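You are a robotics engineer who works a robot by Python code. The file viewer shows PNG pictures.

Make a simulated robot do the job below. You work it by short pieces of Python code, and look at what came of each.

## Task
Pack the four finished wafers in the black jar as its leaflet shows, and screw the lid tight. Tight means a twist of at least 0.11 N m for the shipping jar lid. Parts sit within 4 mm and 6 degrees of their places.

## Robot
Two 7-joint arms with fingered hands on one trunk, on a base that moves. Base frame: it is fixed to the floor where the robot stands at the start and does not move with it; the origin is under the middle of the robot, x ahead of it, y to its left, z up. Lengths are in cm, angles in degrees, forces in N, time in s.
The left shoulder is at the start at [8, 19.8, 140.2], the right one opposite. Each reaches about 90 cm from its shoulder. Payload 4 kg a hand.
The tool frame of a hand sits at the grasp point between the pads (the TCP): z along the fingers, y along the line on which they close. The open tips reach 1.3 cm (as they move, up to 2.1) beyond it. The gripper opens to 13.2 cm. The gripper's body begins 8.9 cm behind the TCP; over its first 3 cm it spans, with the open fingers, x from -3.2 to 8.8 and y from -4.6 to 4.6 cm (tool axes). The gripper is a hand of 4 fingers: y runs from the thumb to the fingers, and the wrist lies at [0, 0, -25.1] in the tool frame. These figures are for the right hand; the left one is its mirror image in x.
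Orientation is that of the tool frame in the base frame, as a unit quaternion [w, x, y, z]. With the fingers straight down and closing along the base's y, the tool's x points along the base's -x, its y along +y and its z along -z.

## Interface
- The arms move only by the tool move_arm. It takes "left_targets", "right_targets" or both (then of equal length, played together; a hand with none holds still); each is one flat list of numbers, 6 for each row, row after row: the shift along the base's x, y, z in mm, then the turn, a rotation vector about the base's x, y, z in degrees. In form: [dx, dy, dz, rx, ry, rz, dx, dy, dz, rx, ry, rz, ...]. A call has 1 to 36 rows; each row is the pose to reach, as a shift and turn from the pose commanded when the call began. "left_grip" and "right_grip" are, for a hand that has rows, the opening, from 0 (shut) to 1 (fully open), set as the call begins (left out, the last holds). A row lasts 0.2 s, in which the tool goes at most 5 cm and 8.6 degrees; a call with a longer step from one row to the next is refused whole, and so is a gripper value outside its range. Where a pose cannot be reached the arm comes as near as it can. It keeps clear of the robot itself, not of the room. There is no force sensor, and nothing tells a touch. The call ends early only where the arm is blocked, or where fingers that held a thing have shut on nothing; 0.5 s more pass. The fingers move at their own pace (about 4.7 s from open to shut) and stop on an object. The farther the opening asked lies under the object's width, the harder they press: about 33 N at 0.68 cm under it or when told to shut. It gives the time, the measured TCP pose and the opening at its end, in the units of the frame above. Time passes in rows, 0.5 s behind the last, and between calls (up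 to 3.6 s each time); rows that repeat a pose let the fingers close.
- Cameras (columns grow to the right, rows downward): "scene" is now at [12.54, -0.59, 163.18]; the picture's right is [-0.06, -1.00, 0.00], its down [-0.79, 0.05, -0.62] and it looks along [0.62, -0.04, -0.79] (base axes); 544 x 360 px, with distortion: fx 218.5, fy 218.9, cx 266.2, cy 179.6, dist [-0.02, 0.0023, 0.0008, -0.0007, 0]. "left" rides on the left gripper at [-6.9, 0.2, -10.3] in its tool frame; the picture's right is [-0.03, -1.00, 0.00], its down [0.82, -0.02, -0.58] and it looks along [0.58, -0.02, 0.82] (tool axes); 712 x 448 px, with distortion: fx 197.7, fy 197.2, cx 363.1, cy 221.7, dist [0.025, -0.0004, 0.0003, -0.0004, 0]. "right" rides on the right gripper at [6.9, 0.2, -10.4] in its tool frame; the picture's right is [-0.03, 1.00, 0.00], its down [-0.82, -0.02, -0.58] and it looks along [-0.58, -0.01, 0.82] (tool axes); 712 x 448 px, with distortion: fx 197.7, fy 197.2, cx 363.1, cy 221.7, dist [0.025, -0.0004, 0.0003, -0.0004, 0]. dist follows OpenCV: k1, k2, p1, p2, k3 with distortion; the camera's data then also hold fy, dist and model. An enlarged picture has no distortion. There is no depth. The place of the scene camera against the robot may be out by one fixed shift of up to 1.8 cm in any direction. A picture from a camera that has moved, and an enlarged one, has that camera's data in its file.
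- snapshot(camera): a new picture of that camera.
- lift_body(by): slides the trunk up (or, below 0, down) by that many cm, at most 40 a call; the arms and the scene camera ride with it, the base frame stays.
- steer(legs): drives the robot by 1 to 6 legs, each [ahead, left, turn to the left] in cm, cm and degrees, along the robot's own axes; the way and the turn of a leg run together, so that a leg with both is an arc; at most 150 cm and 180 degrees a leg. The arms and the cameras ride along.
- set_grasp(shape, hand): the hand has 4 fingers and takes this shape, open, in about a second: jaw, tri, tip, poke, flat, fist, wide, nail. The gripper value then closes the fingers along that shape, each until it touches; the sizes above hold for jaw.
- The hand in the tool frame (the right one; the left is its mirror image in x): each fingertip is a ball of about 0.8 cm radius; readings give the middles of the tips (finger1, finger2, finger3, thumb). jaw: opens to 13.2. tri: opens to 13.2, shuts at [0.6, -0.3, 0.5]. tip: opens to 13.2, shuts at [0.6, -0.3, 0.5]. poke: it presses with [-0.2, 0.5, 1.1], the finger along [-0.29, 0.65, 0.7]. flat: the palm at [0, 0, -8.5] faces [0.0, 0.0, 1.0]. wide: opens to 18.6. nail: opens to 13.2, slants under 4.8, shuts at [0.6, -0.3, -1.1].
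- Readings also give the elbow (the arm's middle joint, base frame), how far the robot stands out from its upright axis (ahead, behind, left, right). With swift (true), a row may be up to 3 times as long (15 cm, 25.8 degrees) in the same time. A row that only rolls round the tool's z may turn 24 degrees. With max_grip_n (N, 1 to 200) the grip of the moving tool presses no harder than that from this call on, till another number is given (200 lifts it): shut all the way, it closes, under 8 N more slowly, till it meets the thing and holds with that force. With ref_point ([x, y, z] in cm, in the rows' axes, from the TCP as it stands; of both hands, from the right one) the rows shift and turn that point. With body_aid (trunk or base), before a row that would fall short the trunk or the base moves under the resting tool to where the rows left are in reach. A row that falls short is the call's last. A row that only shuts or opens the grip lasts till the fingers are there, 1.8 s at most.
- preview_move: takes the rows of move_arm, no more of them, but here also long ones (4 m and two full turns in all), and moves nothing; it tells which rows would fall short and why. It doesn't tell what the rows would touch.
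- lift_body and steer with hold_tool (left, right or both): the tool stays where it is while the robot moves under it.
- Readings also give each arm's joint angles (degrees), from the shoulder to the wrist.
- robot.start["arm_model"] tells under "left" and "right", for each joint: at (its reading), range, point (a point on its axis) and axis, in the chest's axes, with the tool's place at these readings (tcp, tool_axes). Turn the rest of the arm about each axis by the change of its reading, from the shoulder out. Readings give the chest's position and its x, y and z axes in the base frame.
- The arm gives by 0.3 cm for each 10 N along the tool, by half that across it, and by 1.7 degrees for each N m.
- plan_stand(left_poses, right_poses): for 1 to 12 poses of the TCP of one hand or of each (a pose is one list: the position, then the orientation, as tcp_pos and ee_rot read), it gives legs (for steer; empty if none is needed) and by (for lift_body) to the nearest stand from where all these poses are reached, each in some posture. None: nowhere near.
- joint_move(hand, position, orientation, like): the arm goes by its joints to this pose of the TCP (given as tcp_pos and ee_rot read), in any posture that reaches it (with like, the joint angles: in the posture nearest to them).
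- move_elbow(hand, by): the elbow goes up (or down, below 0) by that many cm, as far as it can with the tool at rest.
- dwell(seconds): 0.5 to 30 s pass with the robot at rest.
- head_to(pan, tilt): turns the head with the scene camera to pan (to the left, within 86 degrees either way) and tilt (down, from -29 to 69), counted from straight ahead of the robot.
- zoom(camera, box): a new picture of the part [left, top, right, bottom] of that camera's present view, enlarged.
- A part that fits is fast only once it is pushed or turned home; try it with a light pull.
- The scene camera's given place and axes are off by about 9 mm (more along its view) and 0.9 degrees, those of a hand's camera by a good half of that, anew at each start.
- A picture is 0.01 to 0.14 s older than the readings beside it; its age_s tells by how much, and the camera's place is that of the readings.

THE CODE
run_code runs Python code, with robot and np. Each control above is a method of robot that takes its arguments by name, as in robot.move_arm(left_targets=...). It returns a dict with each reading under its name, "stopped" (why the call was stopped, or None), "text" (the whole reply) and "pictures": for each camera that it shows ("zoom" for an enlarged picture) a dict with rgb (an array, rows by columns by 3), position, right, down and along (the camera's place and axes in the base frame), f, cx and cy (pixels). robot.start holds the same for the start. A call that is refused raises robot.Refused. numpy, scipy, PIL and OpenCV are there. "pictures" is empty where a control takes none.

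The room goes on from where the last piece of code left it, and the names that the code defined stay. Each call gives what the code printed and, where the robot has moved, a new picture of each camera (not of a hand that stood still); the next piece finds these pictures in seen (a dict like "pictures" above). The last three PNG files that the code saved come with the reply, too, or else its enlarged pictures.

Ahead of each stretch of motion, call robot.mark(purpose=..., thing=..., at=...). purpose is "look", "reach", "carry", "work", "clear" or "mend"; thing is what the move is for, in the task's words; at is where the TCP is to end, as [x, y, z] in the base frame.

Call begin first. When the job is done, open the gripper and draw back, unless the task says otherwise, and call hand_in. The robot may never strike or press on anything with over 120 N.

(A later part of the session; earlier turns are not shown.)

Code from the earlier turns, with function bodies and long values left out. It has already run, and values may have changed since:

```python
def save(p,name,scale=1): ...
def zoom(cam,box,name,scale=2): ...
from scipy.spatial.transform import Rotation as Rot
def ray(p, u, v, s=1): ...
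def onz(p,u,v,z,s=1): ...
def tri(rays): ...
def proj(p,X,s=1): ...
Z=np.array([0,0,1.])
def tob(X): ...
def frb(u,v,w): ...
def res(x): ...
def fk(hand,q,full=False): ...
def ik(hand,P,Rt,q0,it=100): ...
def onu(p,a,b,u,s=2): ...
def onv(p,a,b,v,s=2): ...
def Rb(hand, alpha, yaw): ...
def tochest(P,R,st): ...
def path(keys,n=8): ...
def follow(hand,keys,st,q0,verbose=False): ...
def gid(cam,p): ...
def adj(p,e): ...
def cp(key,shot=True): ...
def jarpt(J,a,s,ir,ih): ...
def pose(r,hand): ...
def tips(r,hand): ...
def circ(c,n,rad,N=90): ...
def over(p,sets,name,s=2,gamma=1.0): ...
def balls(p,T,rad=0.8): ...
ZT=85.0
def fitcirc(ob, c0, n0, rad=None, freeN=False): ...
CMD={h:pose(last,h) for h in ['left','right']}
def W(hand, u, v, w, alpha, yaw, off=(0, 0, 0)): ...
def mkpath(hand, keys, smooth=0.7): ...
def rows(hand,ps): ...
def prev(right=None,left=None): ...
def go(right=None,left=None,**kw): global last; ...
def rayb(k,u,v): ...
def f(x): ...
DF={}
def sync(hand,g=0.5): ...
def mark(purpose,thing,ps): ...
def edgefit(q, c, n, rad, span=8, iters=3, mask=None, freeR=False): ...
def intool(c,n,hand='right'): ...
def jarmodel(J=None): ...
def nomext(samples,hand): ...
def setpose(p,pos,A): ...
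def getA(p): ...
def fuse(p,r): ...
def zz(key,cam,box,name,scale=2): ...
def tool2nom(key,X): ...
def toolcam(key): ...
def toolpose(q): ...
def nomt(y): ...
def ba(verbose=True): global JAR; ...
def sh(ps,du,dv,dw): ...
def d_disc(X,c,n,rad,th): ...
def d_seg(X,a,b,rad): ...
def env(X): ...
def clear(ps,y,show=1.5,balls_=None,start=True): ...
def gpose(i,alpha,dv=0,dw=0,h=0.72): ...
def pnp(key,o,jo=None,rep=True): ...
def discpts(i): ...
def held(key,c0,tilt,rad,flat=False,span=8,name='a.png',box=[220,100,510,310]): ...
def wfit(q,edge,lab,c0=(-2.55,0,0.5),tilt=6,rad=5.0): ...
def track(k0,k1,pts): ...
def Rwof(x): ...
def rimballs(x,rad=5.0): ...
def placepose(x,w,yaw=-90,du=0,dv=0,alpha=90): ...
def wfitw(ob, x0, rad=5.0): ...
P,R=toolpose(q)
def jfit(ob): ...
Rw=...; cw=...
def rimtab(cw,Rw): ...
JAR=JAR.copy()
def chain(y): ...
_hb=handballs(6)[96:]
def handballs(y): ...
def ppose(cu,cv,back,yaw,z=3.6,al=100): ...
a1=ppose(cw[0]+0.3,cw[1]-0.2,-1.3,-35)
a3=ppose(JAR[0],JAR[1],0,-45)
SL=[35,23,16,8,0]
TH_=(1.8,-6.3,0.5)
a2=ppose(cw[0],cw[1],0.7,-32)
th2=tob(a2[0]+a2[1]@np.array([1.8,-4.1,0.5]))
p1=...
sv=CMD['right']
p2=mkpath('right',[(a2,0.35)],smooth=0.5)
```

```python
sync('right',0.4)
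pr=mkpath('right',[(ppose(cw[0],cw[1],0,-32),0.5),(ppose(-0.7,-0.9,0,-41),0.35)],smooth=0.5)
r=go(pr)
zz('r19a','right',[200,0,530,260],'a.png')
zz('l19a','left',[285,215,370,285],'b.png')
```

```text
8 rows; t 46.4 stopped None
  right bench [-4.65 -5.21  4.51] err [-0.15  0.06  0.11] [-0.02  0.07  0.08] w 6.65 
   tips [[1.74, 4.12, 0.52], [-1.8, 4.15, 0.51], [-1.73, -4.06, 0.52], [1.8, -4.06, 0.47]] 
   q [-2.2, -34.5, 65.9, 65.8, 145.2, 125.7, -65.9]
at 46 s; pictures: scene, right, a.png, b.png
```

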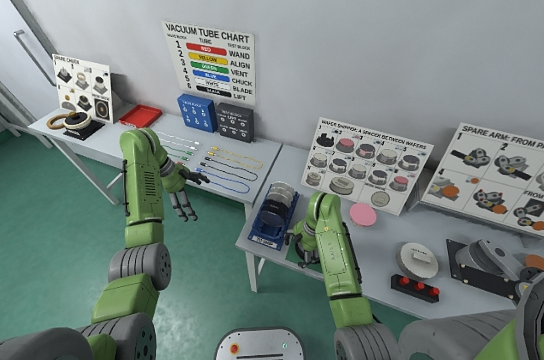

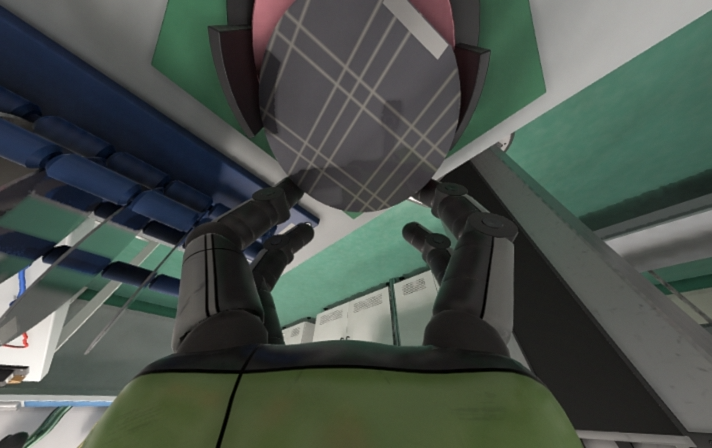

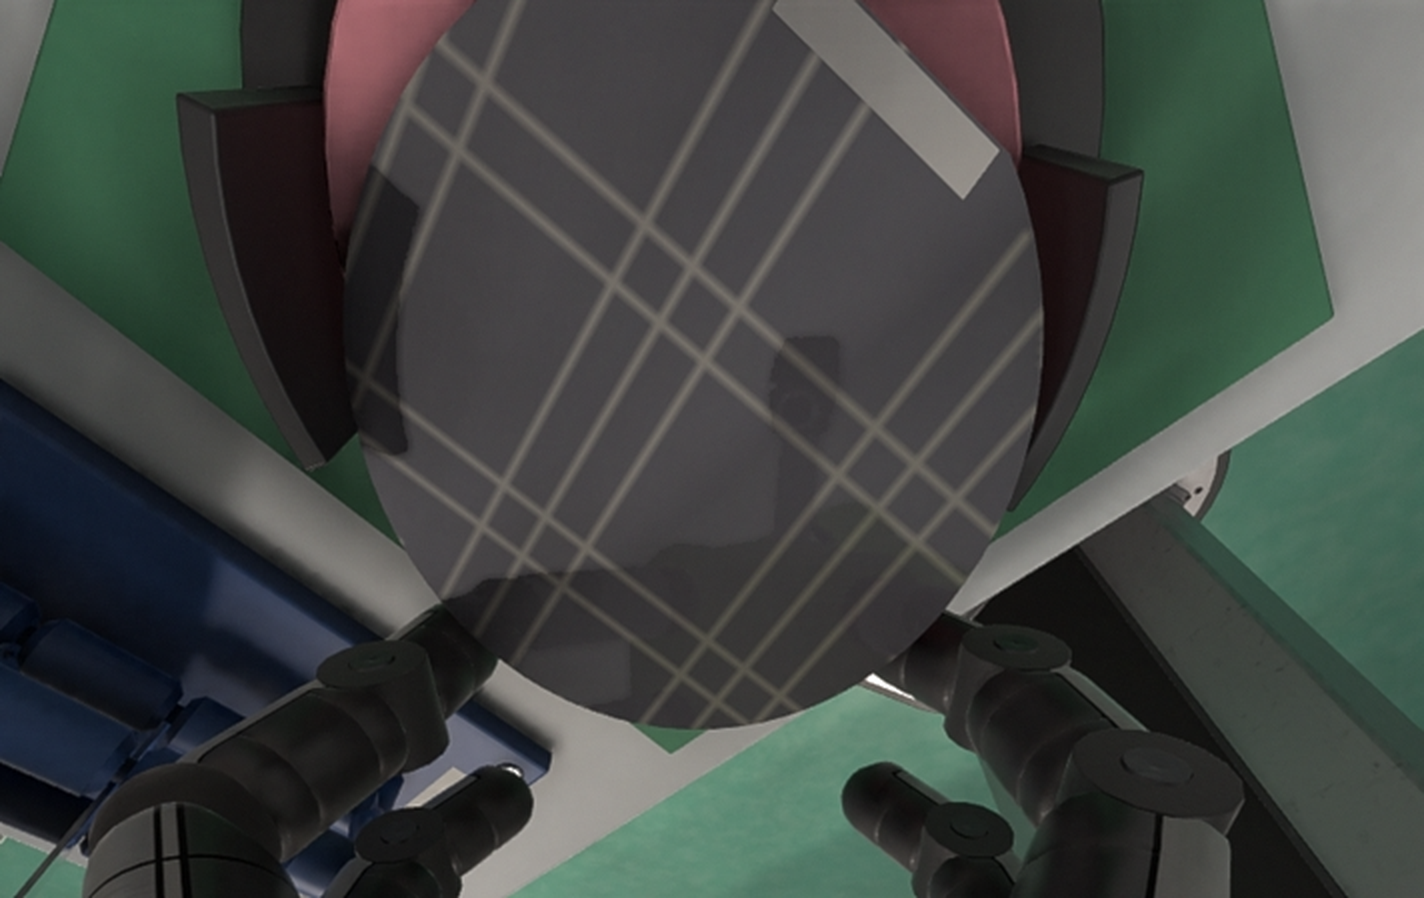

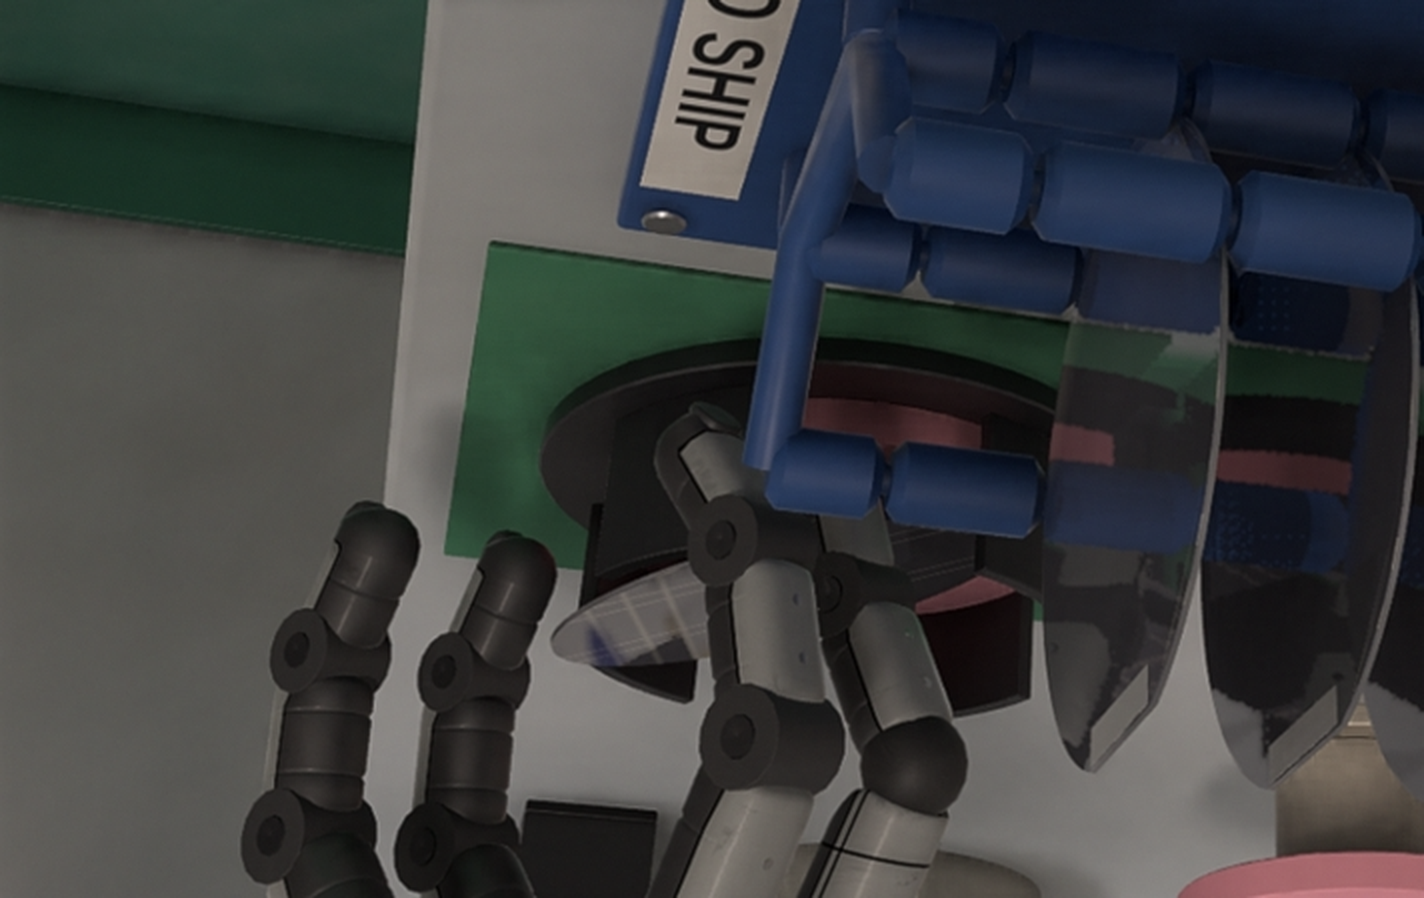

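```python
q=pnp('r19a',dict(Mnr=(1334,315),Mnl=(670,754)),[(135,-1,1,1,176,94),(135,-1,0,1,212,110),(135,1,1,1,305,469),(135,1,0,1,326,462),(-45,1,1,1,1144,171),(-45,1,0,1,1110,180)])
ql=pnp('l19a',dict(Mnl=(491,241),Mnr=(444,553),Lnr=(640,186),Lfr=(739,199),Snr=(664,223)))
P,R=toolpose(q); print(tob(P),tob(CMD['right'][0]))
cw,Rw=wfitw([(q,[(344,320),(368,178),(440,38),(1030,222),(1044,330),(1010,510),(930,630),(840,693),(700,729),(570,700),(470,630),(385,515)],[(772,10),(964,199)]),(ql,[(551,645),(600,598),(680,564),(620,668)],None)],[-1,-1,3.6,-20,5,10])
rimtab(cw,Rw); print([tob(P+R@t) for t in nomt(4.1)])
```

```text
pnp [ 0.01 -0.09 -0.03  0.06  0.03 -0.06] max res 1.0
pnp [-0.05  0.08  0.   -0.04 -0.03 -0.02] max res 0.9
[-4.6  -5.18  4.42] [-4.5  -5.27  4.4 ]
disc [ -0.93  -0.99   3.41 -18.3    4.64  12.85] rms 1.6
tilt 18.87854617652466 dir 75.76176492297641
0 [ 3.91 -0.    2.67] 4.04 2.0
20 [3.22 1.53 2.22] 3.73 26.0
40 [2.02 2.75 1.92] 3.59 53.0
60 [0.47 3.52 1.79] 3.7 81.0
80 [-1.25  3.75  1.86] 4.04 106.0
100 [-2.93  3.41  2.12] 4.51 128.0
120 [-4.37  2.53  2.53] 5.01 148.0
140 [-5.4   1.23  3.05] 5.44 166.0
160 [-5.89 -0.34  3.61] 5.76 -178.0
180 [-5.78 -1.99  4.14] 5.95 -162.0
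200 [-5.09 -3.51  4.59] 6.01 -146.0
220 [-3.89 -4.74  4.9 ] 5.95 -129.0
240 [-2.34 -5.51  5.02] 5.82 -112.0
260 [-0.62 -5.74  4.95] 5.63 -95.0
280 [ 1.06 -5.39  4.7 ] 5.4 -77.0
300 [ 2.5  -4.52  4.29] 5.12 -59.0
320 [ 3.53 -3.22  3.77] 4.79 -40.0
340 [ 4.02 -1.65  3.21] 4.42 -20.0
[array([-0.39, -6.59,  3.61]), array([-2.71, -9.27,  4.23]), array([-8.91, -3.91,  4.24]), array([-6.6 , -1.23,  3.62])]
at 46 s; pictures: none, as the robot has not moved
```

```python
CMD['right']=(P,R)
pr=mkpath('right',[(ppose(JAR[0],JAR[1],-0.05,-45,z=4.0),0.3)],smooth=0.5); clear(pr,4.1)
r=go(pr)
zz('r20a','right',[200,0,530,260],'a.png')
zz('l20a','left',[285,215,370,285],'b.png')
```

```text
clearance {'disc0': (-0.85, 3), 'rail': (1.05, 1), 'brace': (1.23, 1), 'post': (1.05, 1)}
6 rows; t 47.7 stopped None
  right bench [-4.19 -4.25  4.85] err [-0.01 -0.07  0.05] [-0.36 -0.06 -0.04] w 6.65 
   tips [[1.74, 4.12, 0.52], [-1.8, 4.15, 0.51], [-1.73, -4.06, 0.52], [1.8, -4.06, 0.47]] 
   q [-0.6, -33.6, 65.9, 65.5, 144.9, 126.5, -63.8]
at 48 s; pictures: scene, right, a.png, b.png
```

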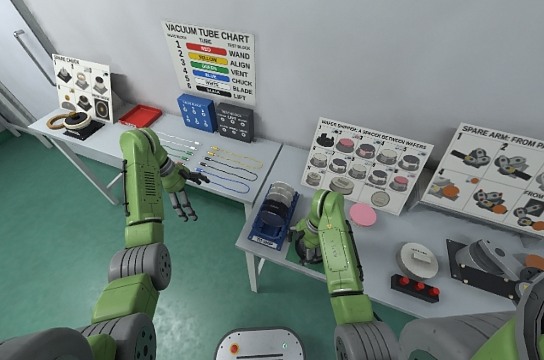

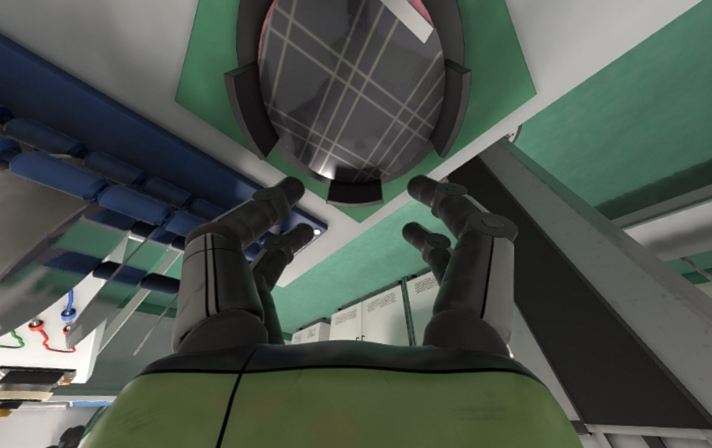

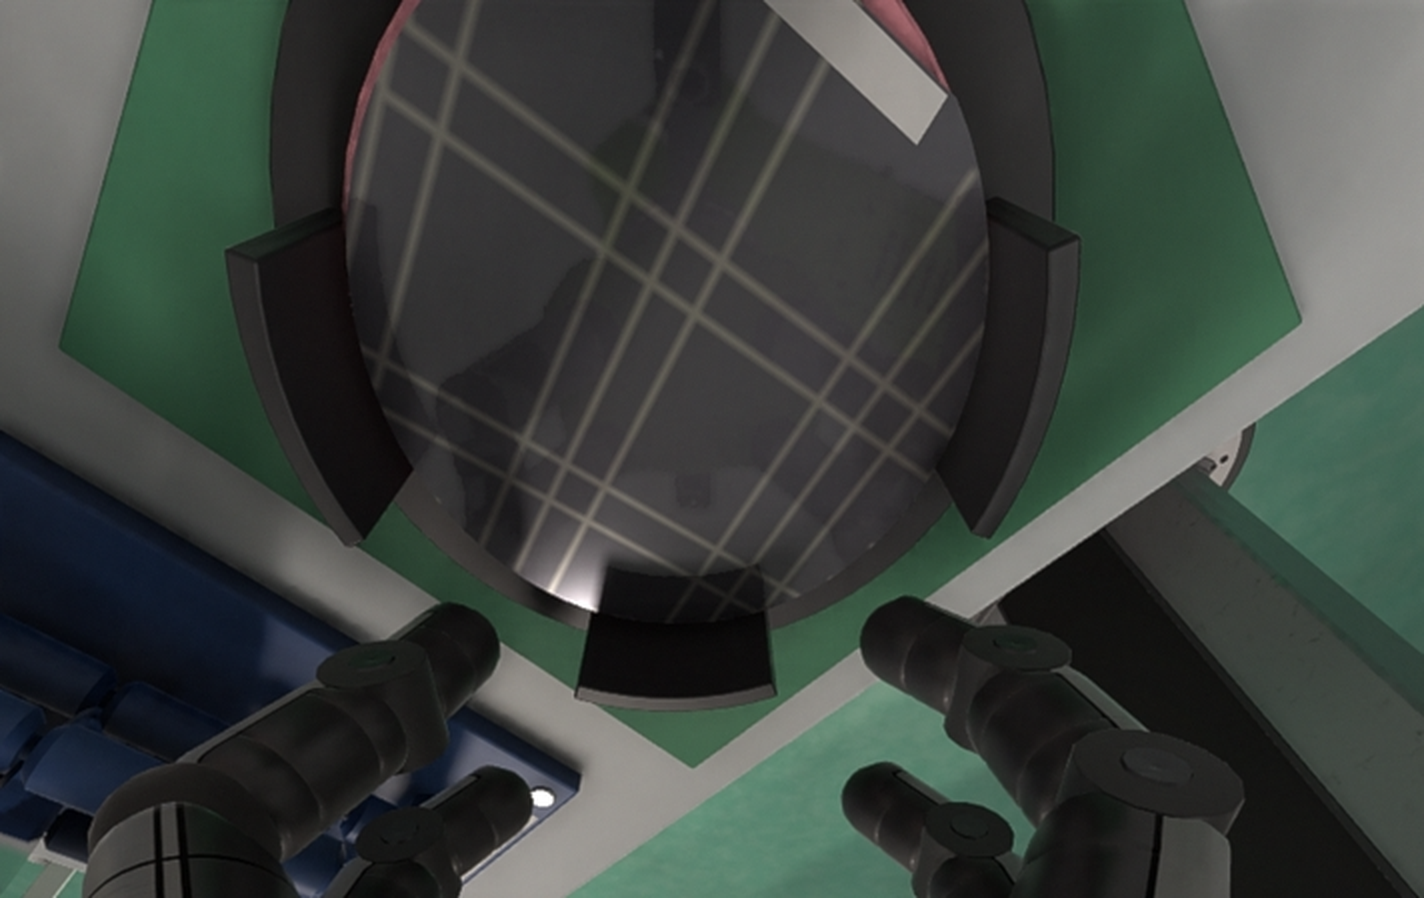

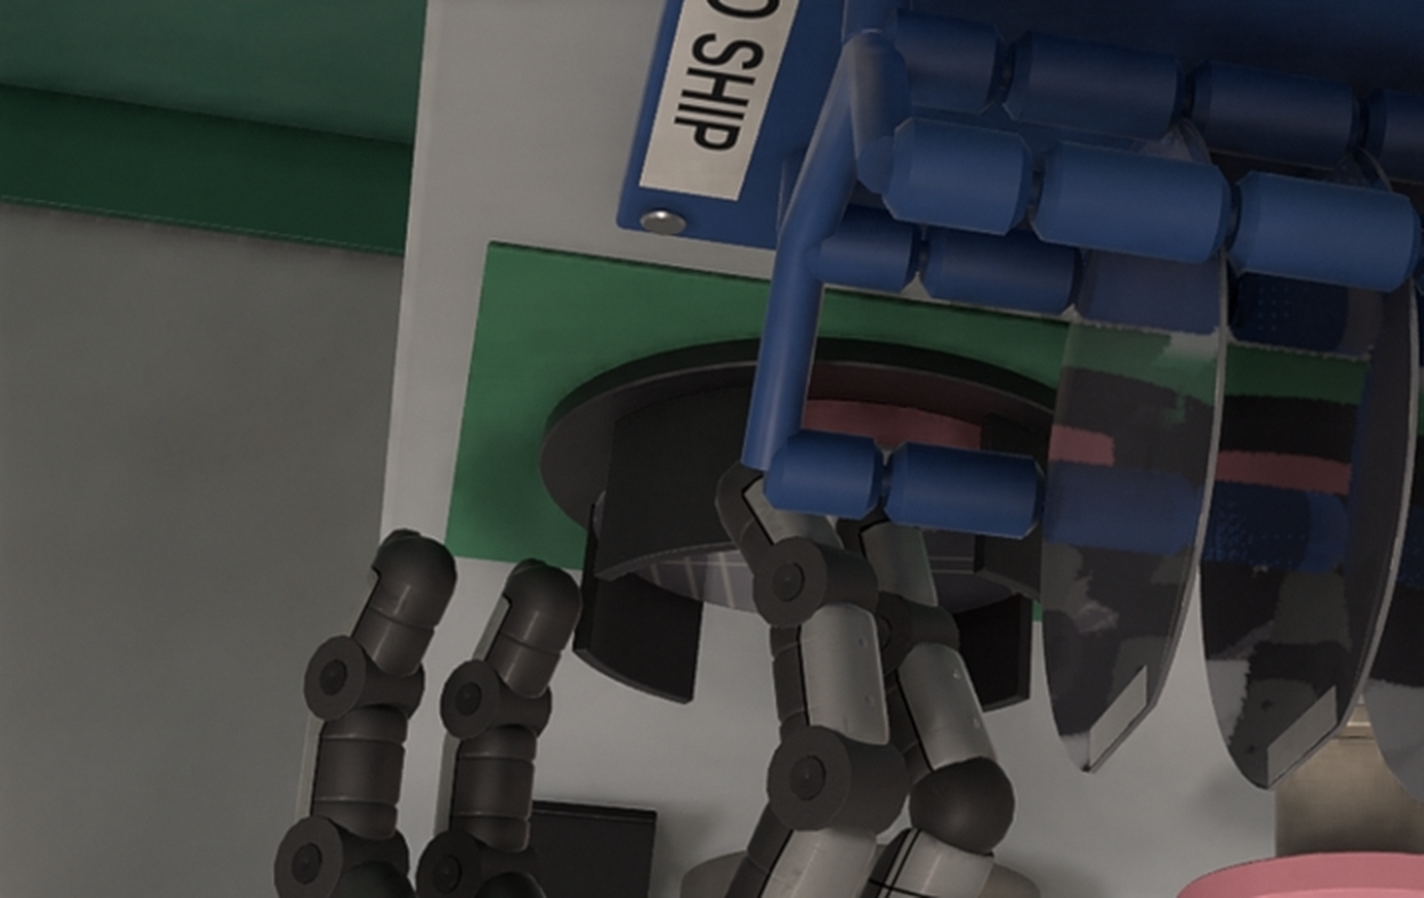

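```python
q=pnp('r20a',dict(Mnr=(1302,322),Mnl=(694,769),Mfl=(58,347),Snr=(542,798)))
P,R=toolpose(q); print(tob(P),tob(CMD['right'][0]))
jx=jfit([(q,[(135,-1,1,1,225,250),(135,-1,0,1,256,262),(135,1,1,1,347,547),(135,1,0,1,365,540),(-45,1,1,1,1082,236),(-45,1,0,1,1051,249),(-45,-1,1,1,992,538),(-45,-1,0,1,975,531),(-135,-1,1,1,574,697),(-135,1,1,1,778,695)])])
zz('r20b','right',[230,0,490,200],'a.png'); qb=cp('r20b')
ss=zz('s20a','scene',[275,215,340,280],'b.png')
a=tob(onz(q,917,144,ZT+1.83,2)); b=tob(onz(q,766,1,ZT+1.83,2)); print(a,b,np.degrees(np.arctan2(*(b-a)[[1,0]]))-90)
a=tob(onz(q,553,594,ZT+1.83,2)); b=tob(onz(q,828,62,ZT+1.83,2)); print(a,b,np.degrees(np.arctan2(*(b-a)[[1,0]])))
cw,Rw=wfitw([(q,[(346,260),(365,105),(412,8),(975,145),(989,260),(970,390),(880,545),(810,592),(560,598),(470,535),(375,385)],None)],[-0,-0,1.8,0,0,0])
```

```text
pnp [ 0.02 -0.06 -0.05  0.04  0.06 -0.06] max res 1.0
[-4.1  -4.24  4.82] [-4.18 -4.18  4.8 ]
jar [-0.13 -0.1  -0.08] 1.0
[ 4.24 -0.74  1.83] [3.7  1.7  1.83] 12.578037225722852
[-4.95 -1.28  1.83] [3.9  0.75 1.83] 12.885473812360564
disc [-0.09 -0.12  1.82 -2.16 -0.31  0.  ] rms 1.0
at 48 s; pictures: a.png, b.png
```

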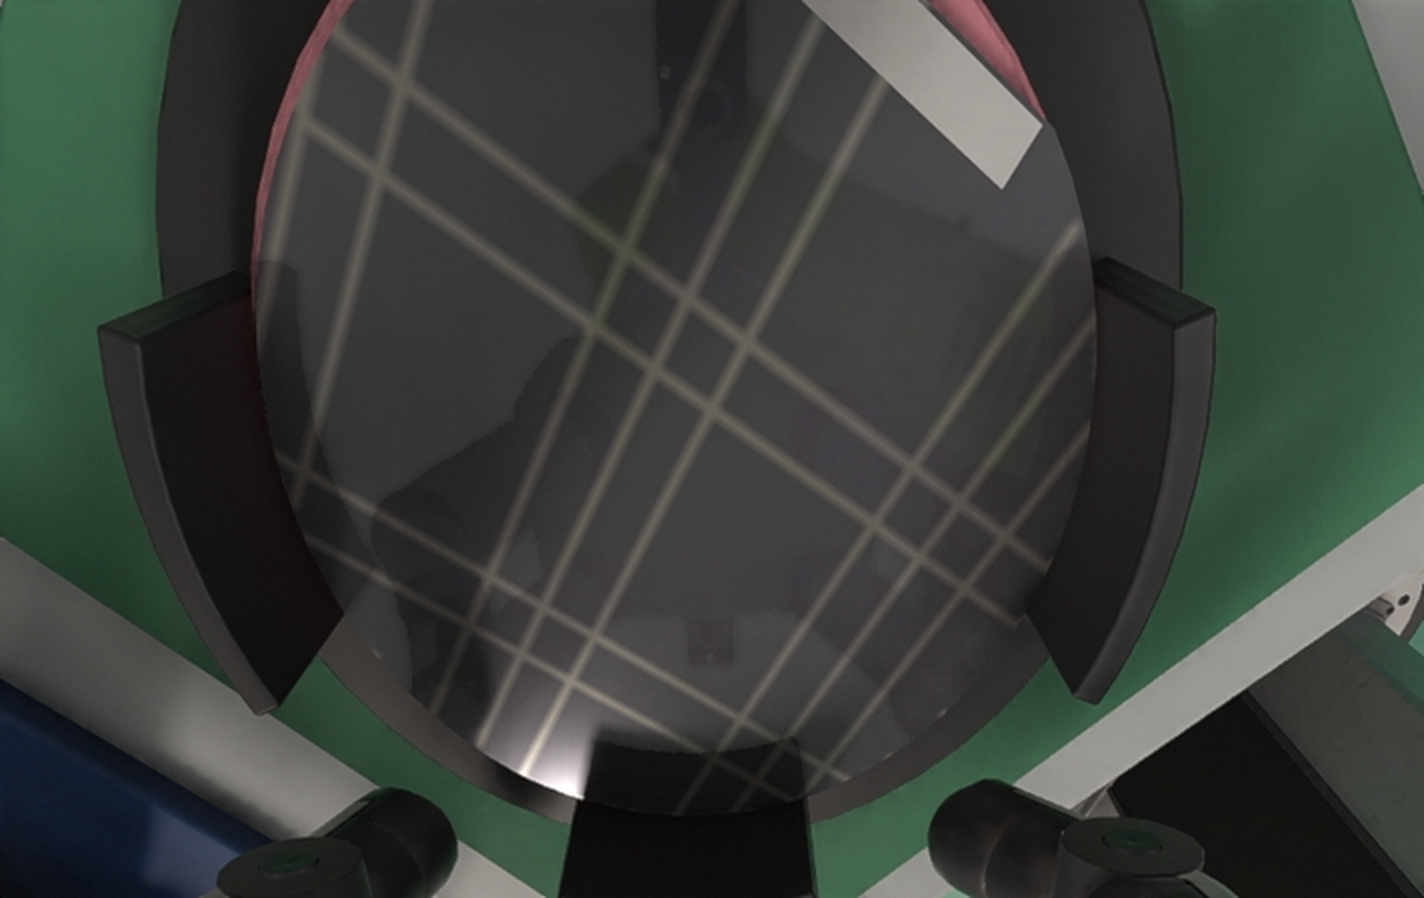

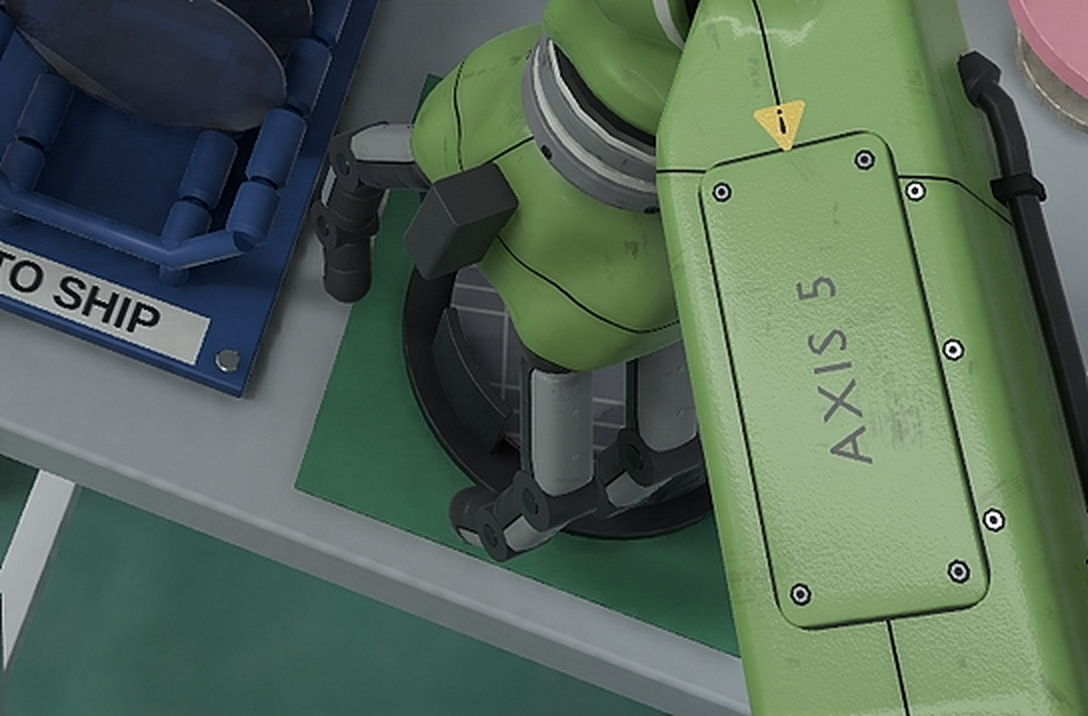

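```python
JAR[:3]=(JAR[:3]+jx)/2; CMD['right']=(P,R); INRACK=[2,3,4,5,6,7]
G2=(2.2,0,0.5)
g0=W('right',-0.1,-0.12,1.88,90,-90+6.5,G2); g1=W('right',-0.1,-0.12,1.88,90,-90-6.5,G2)
pr=mkpath('right',[(sh(CMD['right'],0,0,2.3),1.2),(sh(g0,0,0,4.4),1.5),(g0,1.0)])
for y in (4.1,5,6.4): clear(pr if y>6 else pr[:9],y)
clear([g0,g1],5.7,start=False)
mark("mend","wafer",pr)
r=go(pr,right_grip=0.84)
zz('r21a','right',[200,20,530,280],'a.png')
zz('l21a','left',[300,225,370,280],'b.png')
```

```text
clearance {'post': (1.08, 9)}
clearance {'rail': (1.21, 1), 'post': (1.23, 1)}
clearance {'rail': (0.43, 1), 'post': (0.93, 12), 'base': (0.3, 15), 'table': (1.08, 15)}
clearance {'post': (0.57, 2), 'base': (0.3, 2), 'table': (1.08, 2)}
15 rows; t 51.1 stopped None
  right bench [-2.27 -0.29  2.56] err [0.02 0.08 0.18] [0.06 0.1  0.17] w 11.12 
   tips [[1.85, 6.26, 0.54], [-1.81, 6.31, 0.56], [-1.75, -6.33, 0.64], [1.83, -6.42, 0.67]] 
   q [-2.0, -26.2, 55.1, 68.5, 139.1, 120.1, -21.8]
at 51 s; pictures: scene, right, a.png, b.png
```

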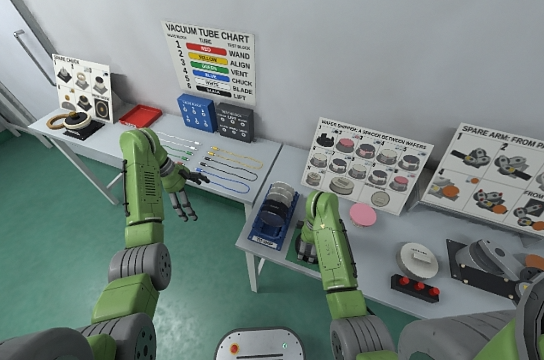

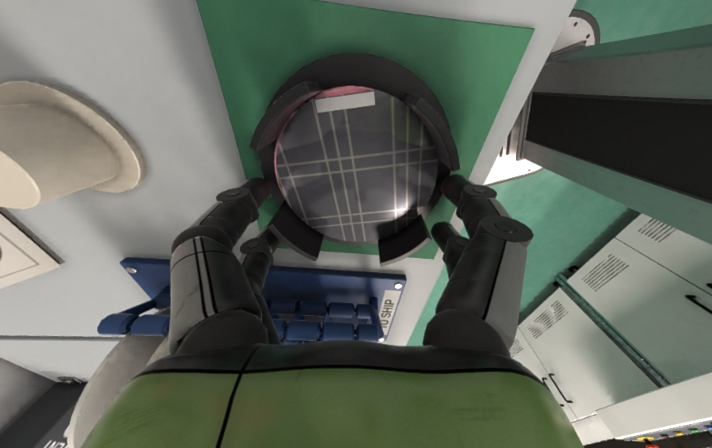

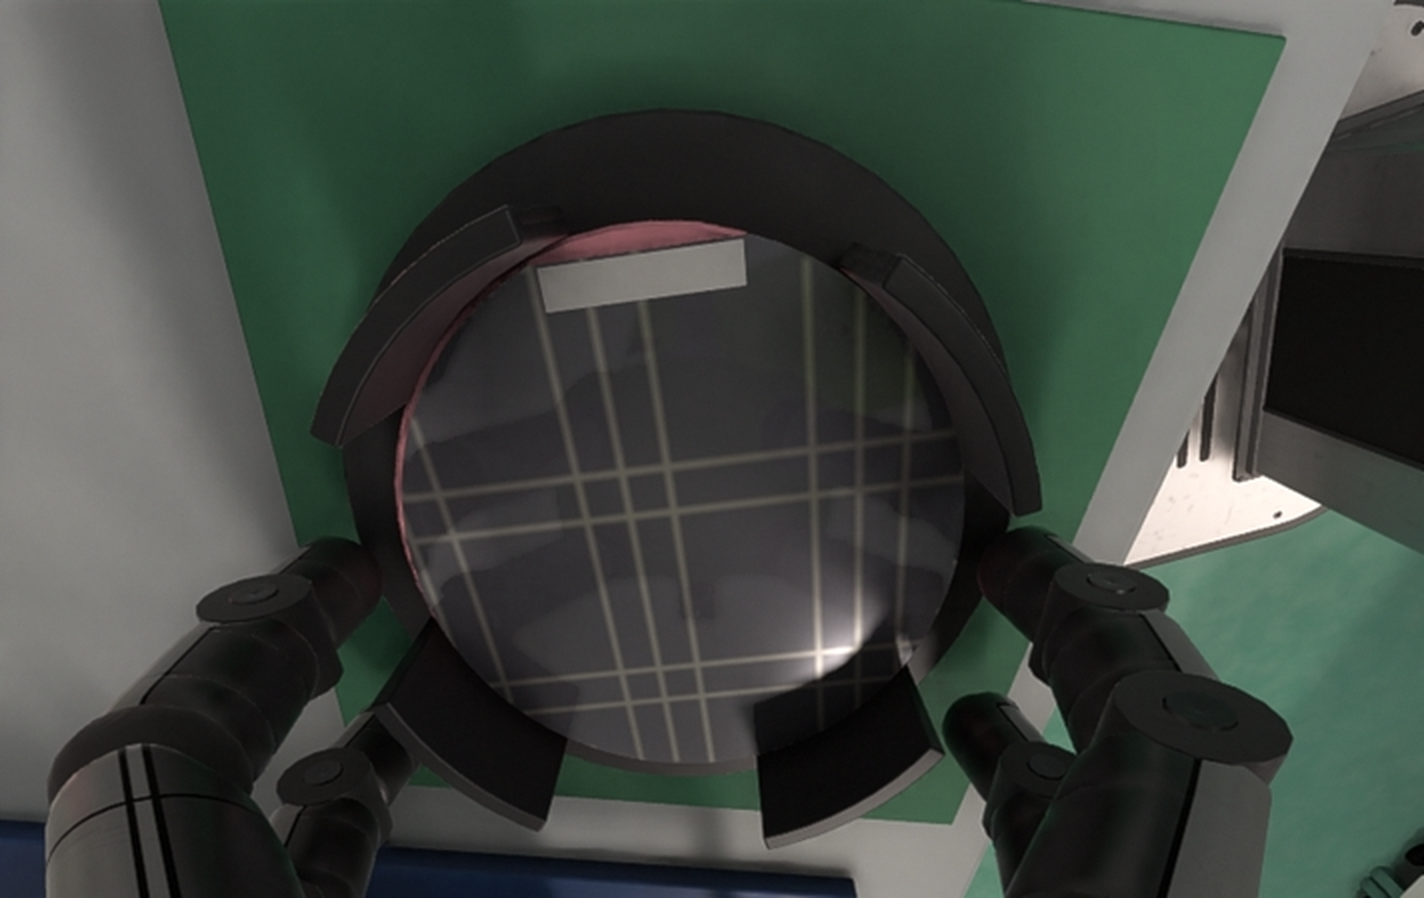

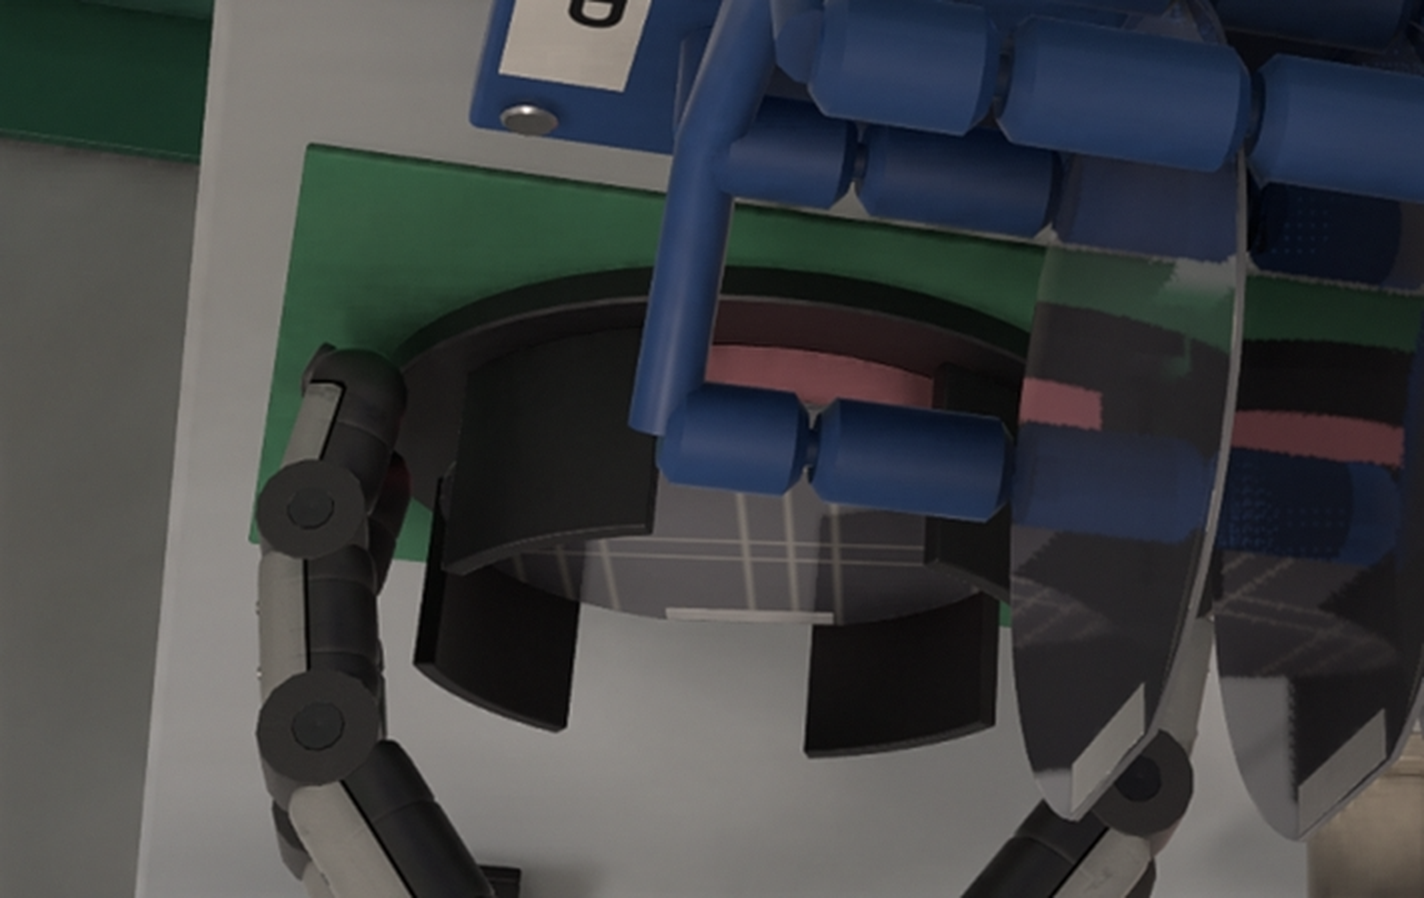

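```python
jo=[(45,-1,1,1,507,205),(45,-1,0,1,521,243),(45,1,1,1,310,432),(45,1,0,1,337,446),(-45,1,1,1,901,254),(-45,1,0,1,883,286),(-45,-1,1,1,1042,510),(-45,-1,0,1,1013,515),(135,1,1,1,541,830),(135,1,0,1,547,820),(-135,-1,1,1,768,849),(-135,-1,0,1,764,839),(-135,1,1,1,945,754),(-135,1,0,1,933,747)]
q=pnp('r21a',dict(Mnr=(1286,38),Mnl=(952,824)),jo)
P,R=toolpose(q); print(tob(P),tob(CMD['right'][0]))
X=wfit(toolcam('r21a'),[(402,490),(440,352),(500,287),(800,246),(935,375),(965,500),(940,620),(720,761),(600,748),(425,600)],[(548,313),(747,284)],c0=(2.2,0,0.6),tilt=0)
```

```text
pnp [ 0.07 -0.09  0.    0.06  0.   -0.01] max res 1.9
[-2.26 -0.38  2.49] [-2.29 -0.37  2.38]
disc in tool [ 2.2   0.09  0.63  0.19 -0.04 -6.18] rms 1.6
at 51 s; pictures: none, as the robot has not moved
```

```python
CMD['right']=(P,R); g=(P+R@np.array([0,0.04,0.1]),R)
r=go([g]*3,right_grip=0.705,max_grip_n=4)
zz('r22a','right',[200,20,530,280],'a.png')
print(track('r21a','r22a',[(548,313),(747,284),(630,517),(700,697),(310,432),(1042,510)]))
```

```text
3 rows; t 52.2 stopped None
  right bench [-2.34 -0.41  2.42] err [-0.08  0.01  0.03] [-0.04  0.05  0.04] w 9.74 
   tips [[1.78, 5.58, 0.57], [-1.78, 5.45, 0.52], [-1.78, -5.52, 0.63], [1.77, -5.72, 0.52]] 
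   q [-2.0, -26.1, 54.9, 68.5, 139.2, 119.8, -21.6]
[[-8.27 -2.24]
 [-5.81 -2.53]
 [-6.13 -0.12]
 [-4.72  1.32]
 [-6.37  0.13]
 [ 0.84  1.09]]
at 52 s; pictures: scene, right, a.png
```

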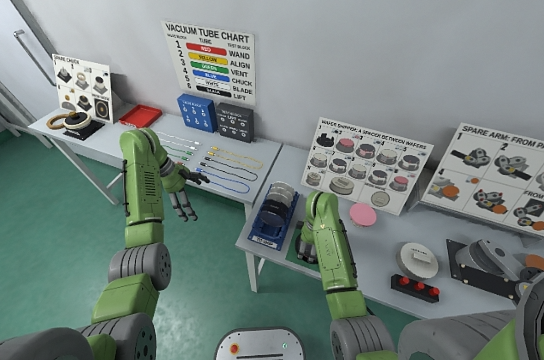

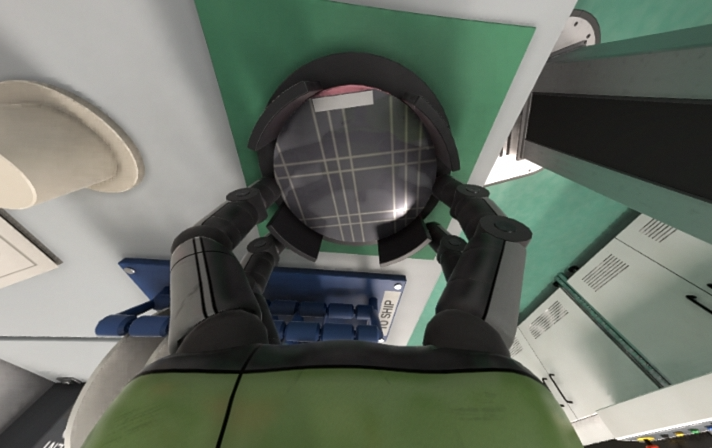

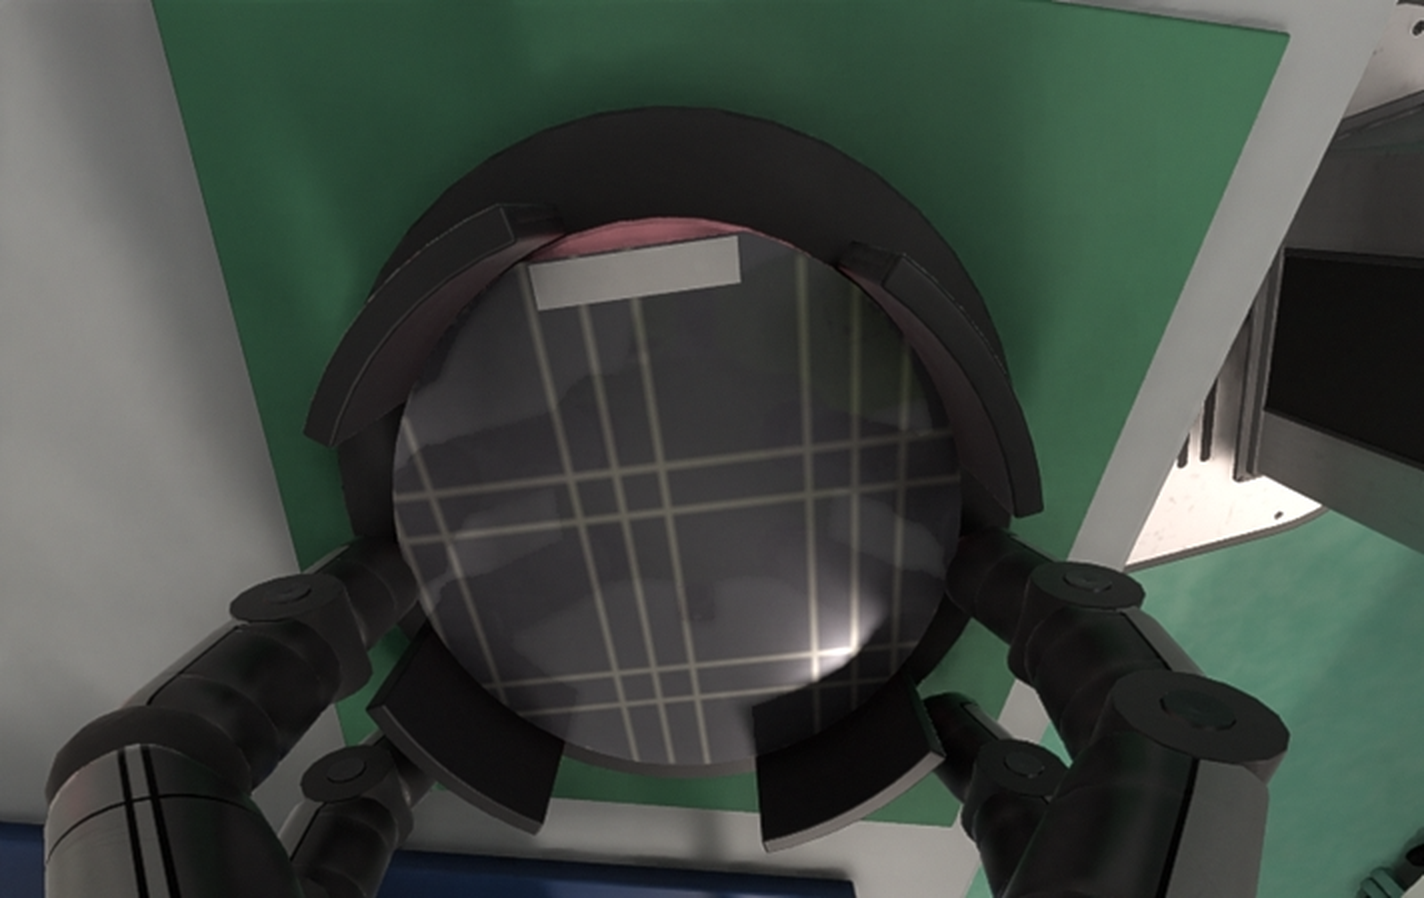

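```python
def turn(ps,c,deg,dz=0):
    Rz=Rot.from_euler('z',deg,degrees=True).as_matrix(); return (c+Rz@(ps[0]-c)+Z*dz,Rz@ps[1])
c=g[0]+g[1]@np.array([2.2,0,0.5])
pr=[turn(g,c,-13.2*t,0.03*t) for t in (0.15,0.45,0.8,1)]
r=go(pr)
zz('r23a','right',[200,20,530,280],'a.png')
print(track('r22a','r23a',[(540,310),(741,282),(624,517),(695,698)]))
```

```text
4 rows; t 53.5 stopped None
  right bench [-2.38  0.23  2.4 ] err [-0.12  0.14 -0.02] [-0.15 -0.28 -0.18] w 9.03 
   tips [[1.81, 5.48, 0.51], [-1.84, 5.06, 0.65], [-1.89, -5.16, 0.52], [1.77, -5.72, 0.52]] 
   q [-1.9, -24.1, 53.1, 68.8, 138.3, 120.9, -9.1]
[[-3.73 -1.22]
 [-4.67 -2.87]
 [-2.82 -0.61]
 [-1.96  0.65]]
at 54 s; pictures: scene, right, a.png
```

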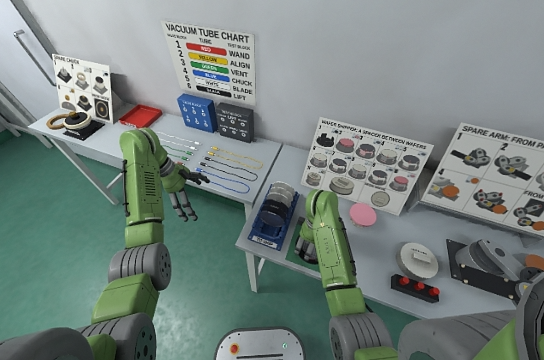

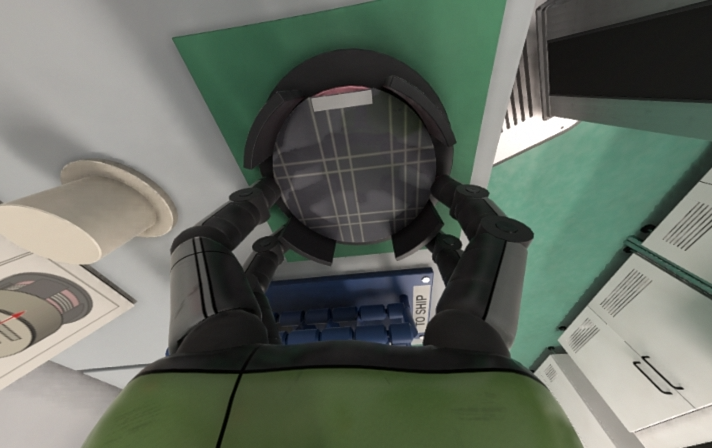

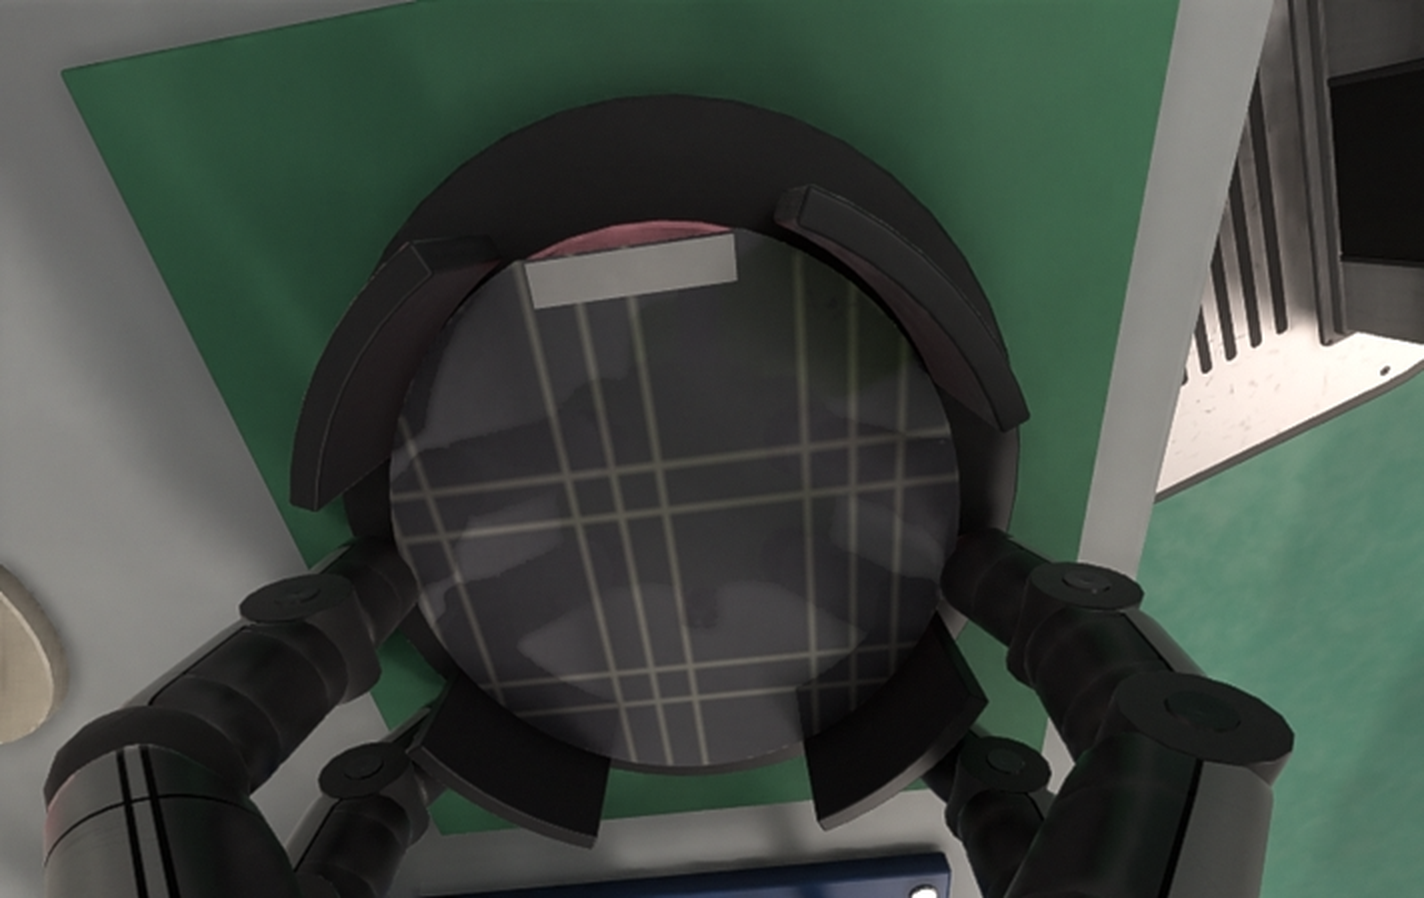

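```python
mark("clear","wafer",[sh(CMD['right'],0,0,4)])
r=go([CMD['right']],right_grip=0.81,max_grip_n=200)
zz('r24a','right',[200,20,530,280],'a.png')
zz('s24a','scene',[232,175,330,275],'b.png')
```

```text
1 rows; t 55.0 stopped None
  right bench [-2.24  0.08  2.32] err [ 0.02 -0.   -0.1 ] [-0.22 -0.37 -0.02] w 10.63 
   tips [[1.75, 6.18, 0.46], [-1.76, 6.1, 0.62], [-1.78, -6.14, 0.52], [1.82, -6.17, 0.48]] 
   q [-1.8, -24.1, 53.0, 68.8, 138.4, 120.8, -9.2]
at 55 s; pictures: scene, right, a.png, b.png
```

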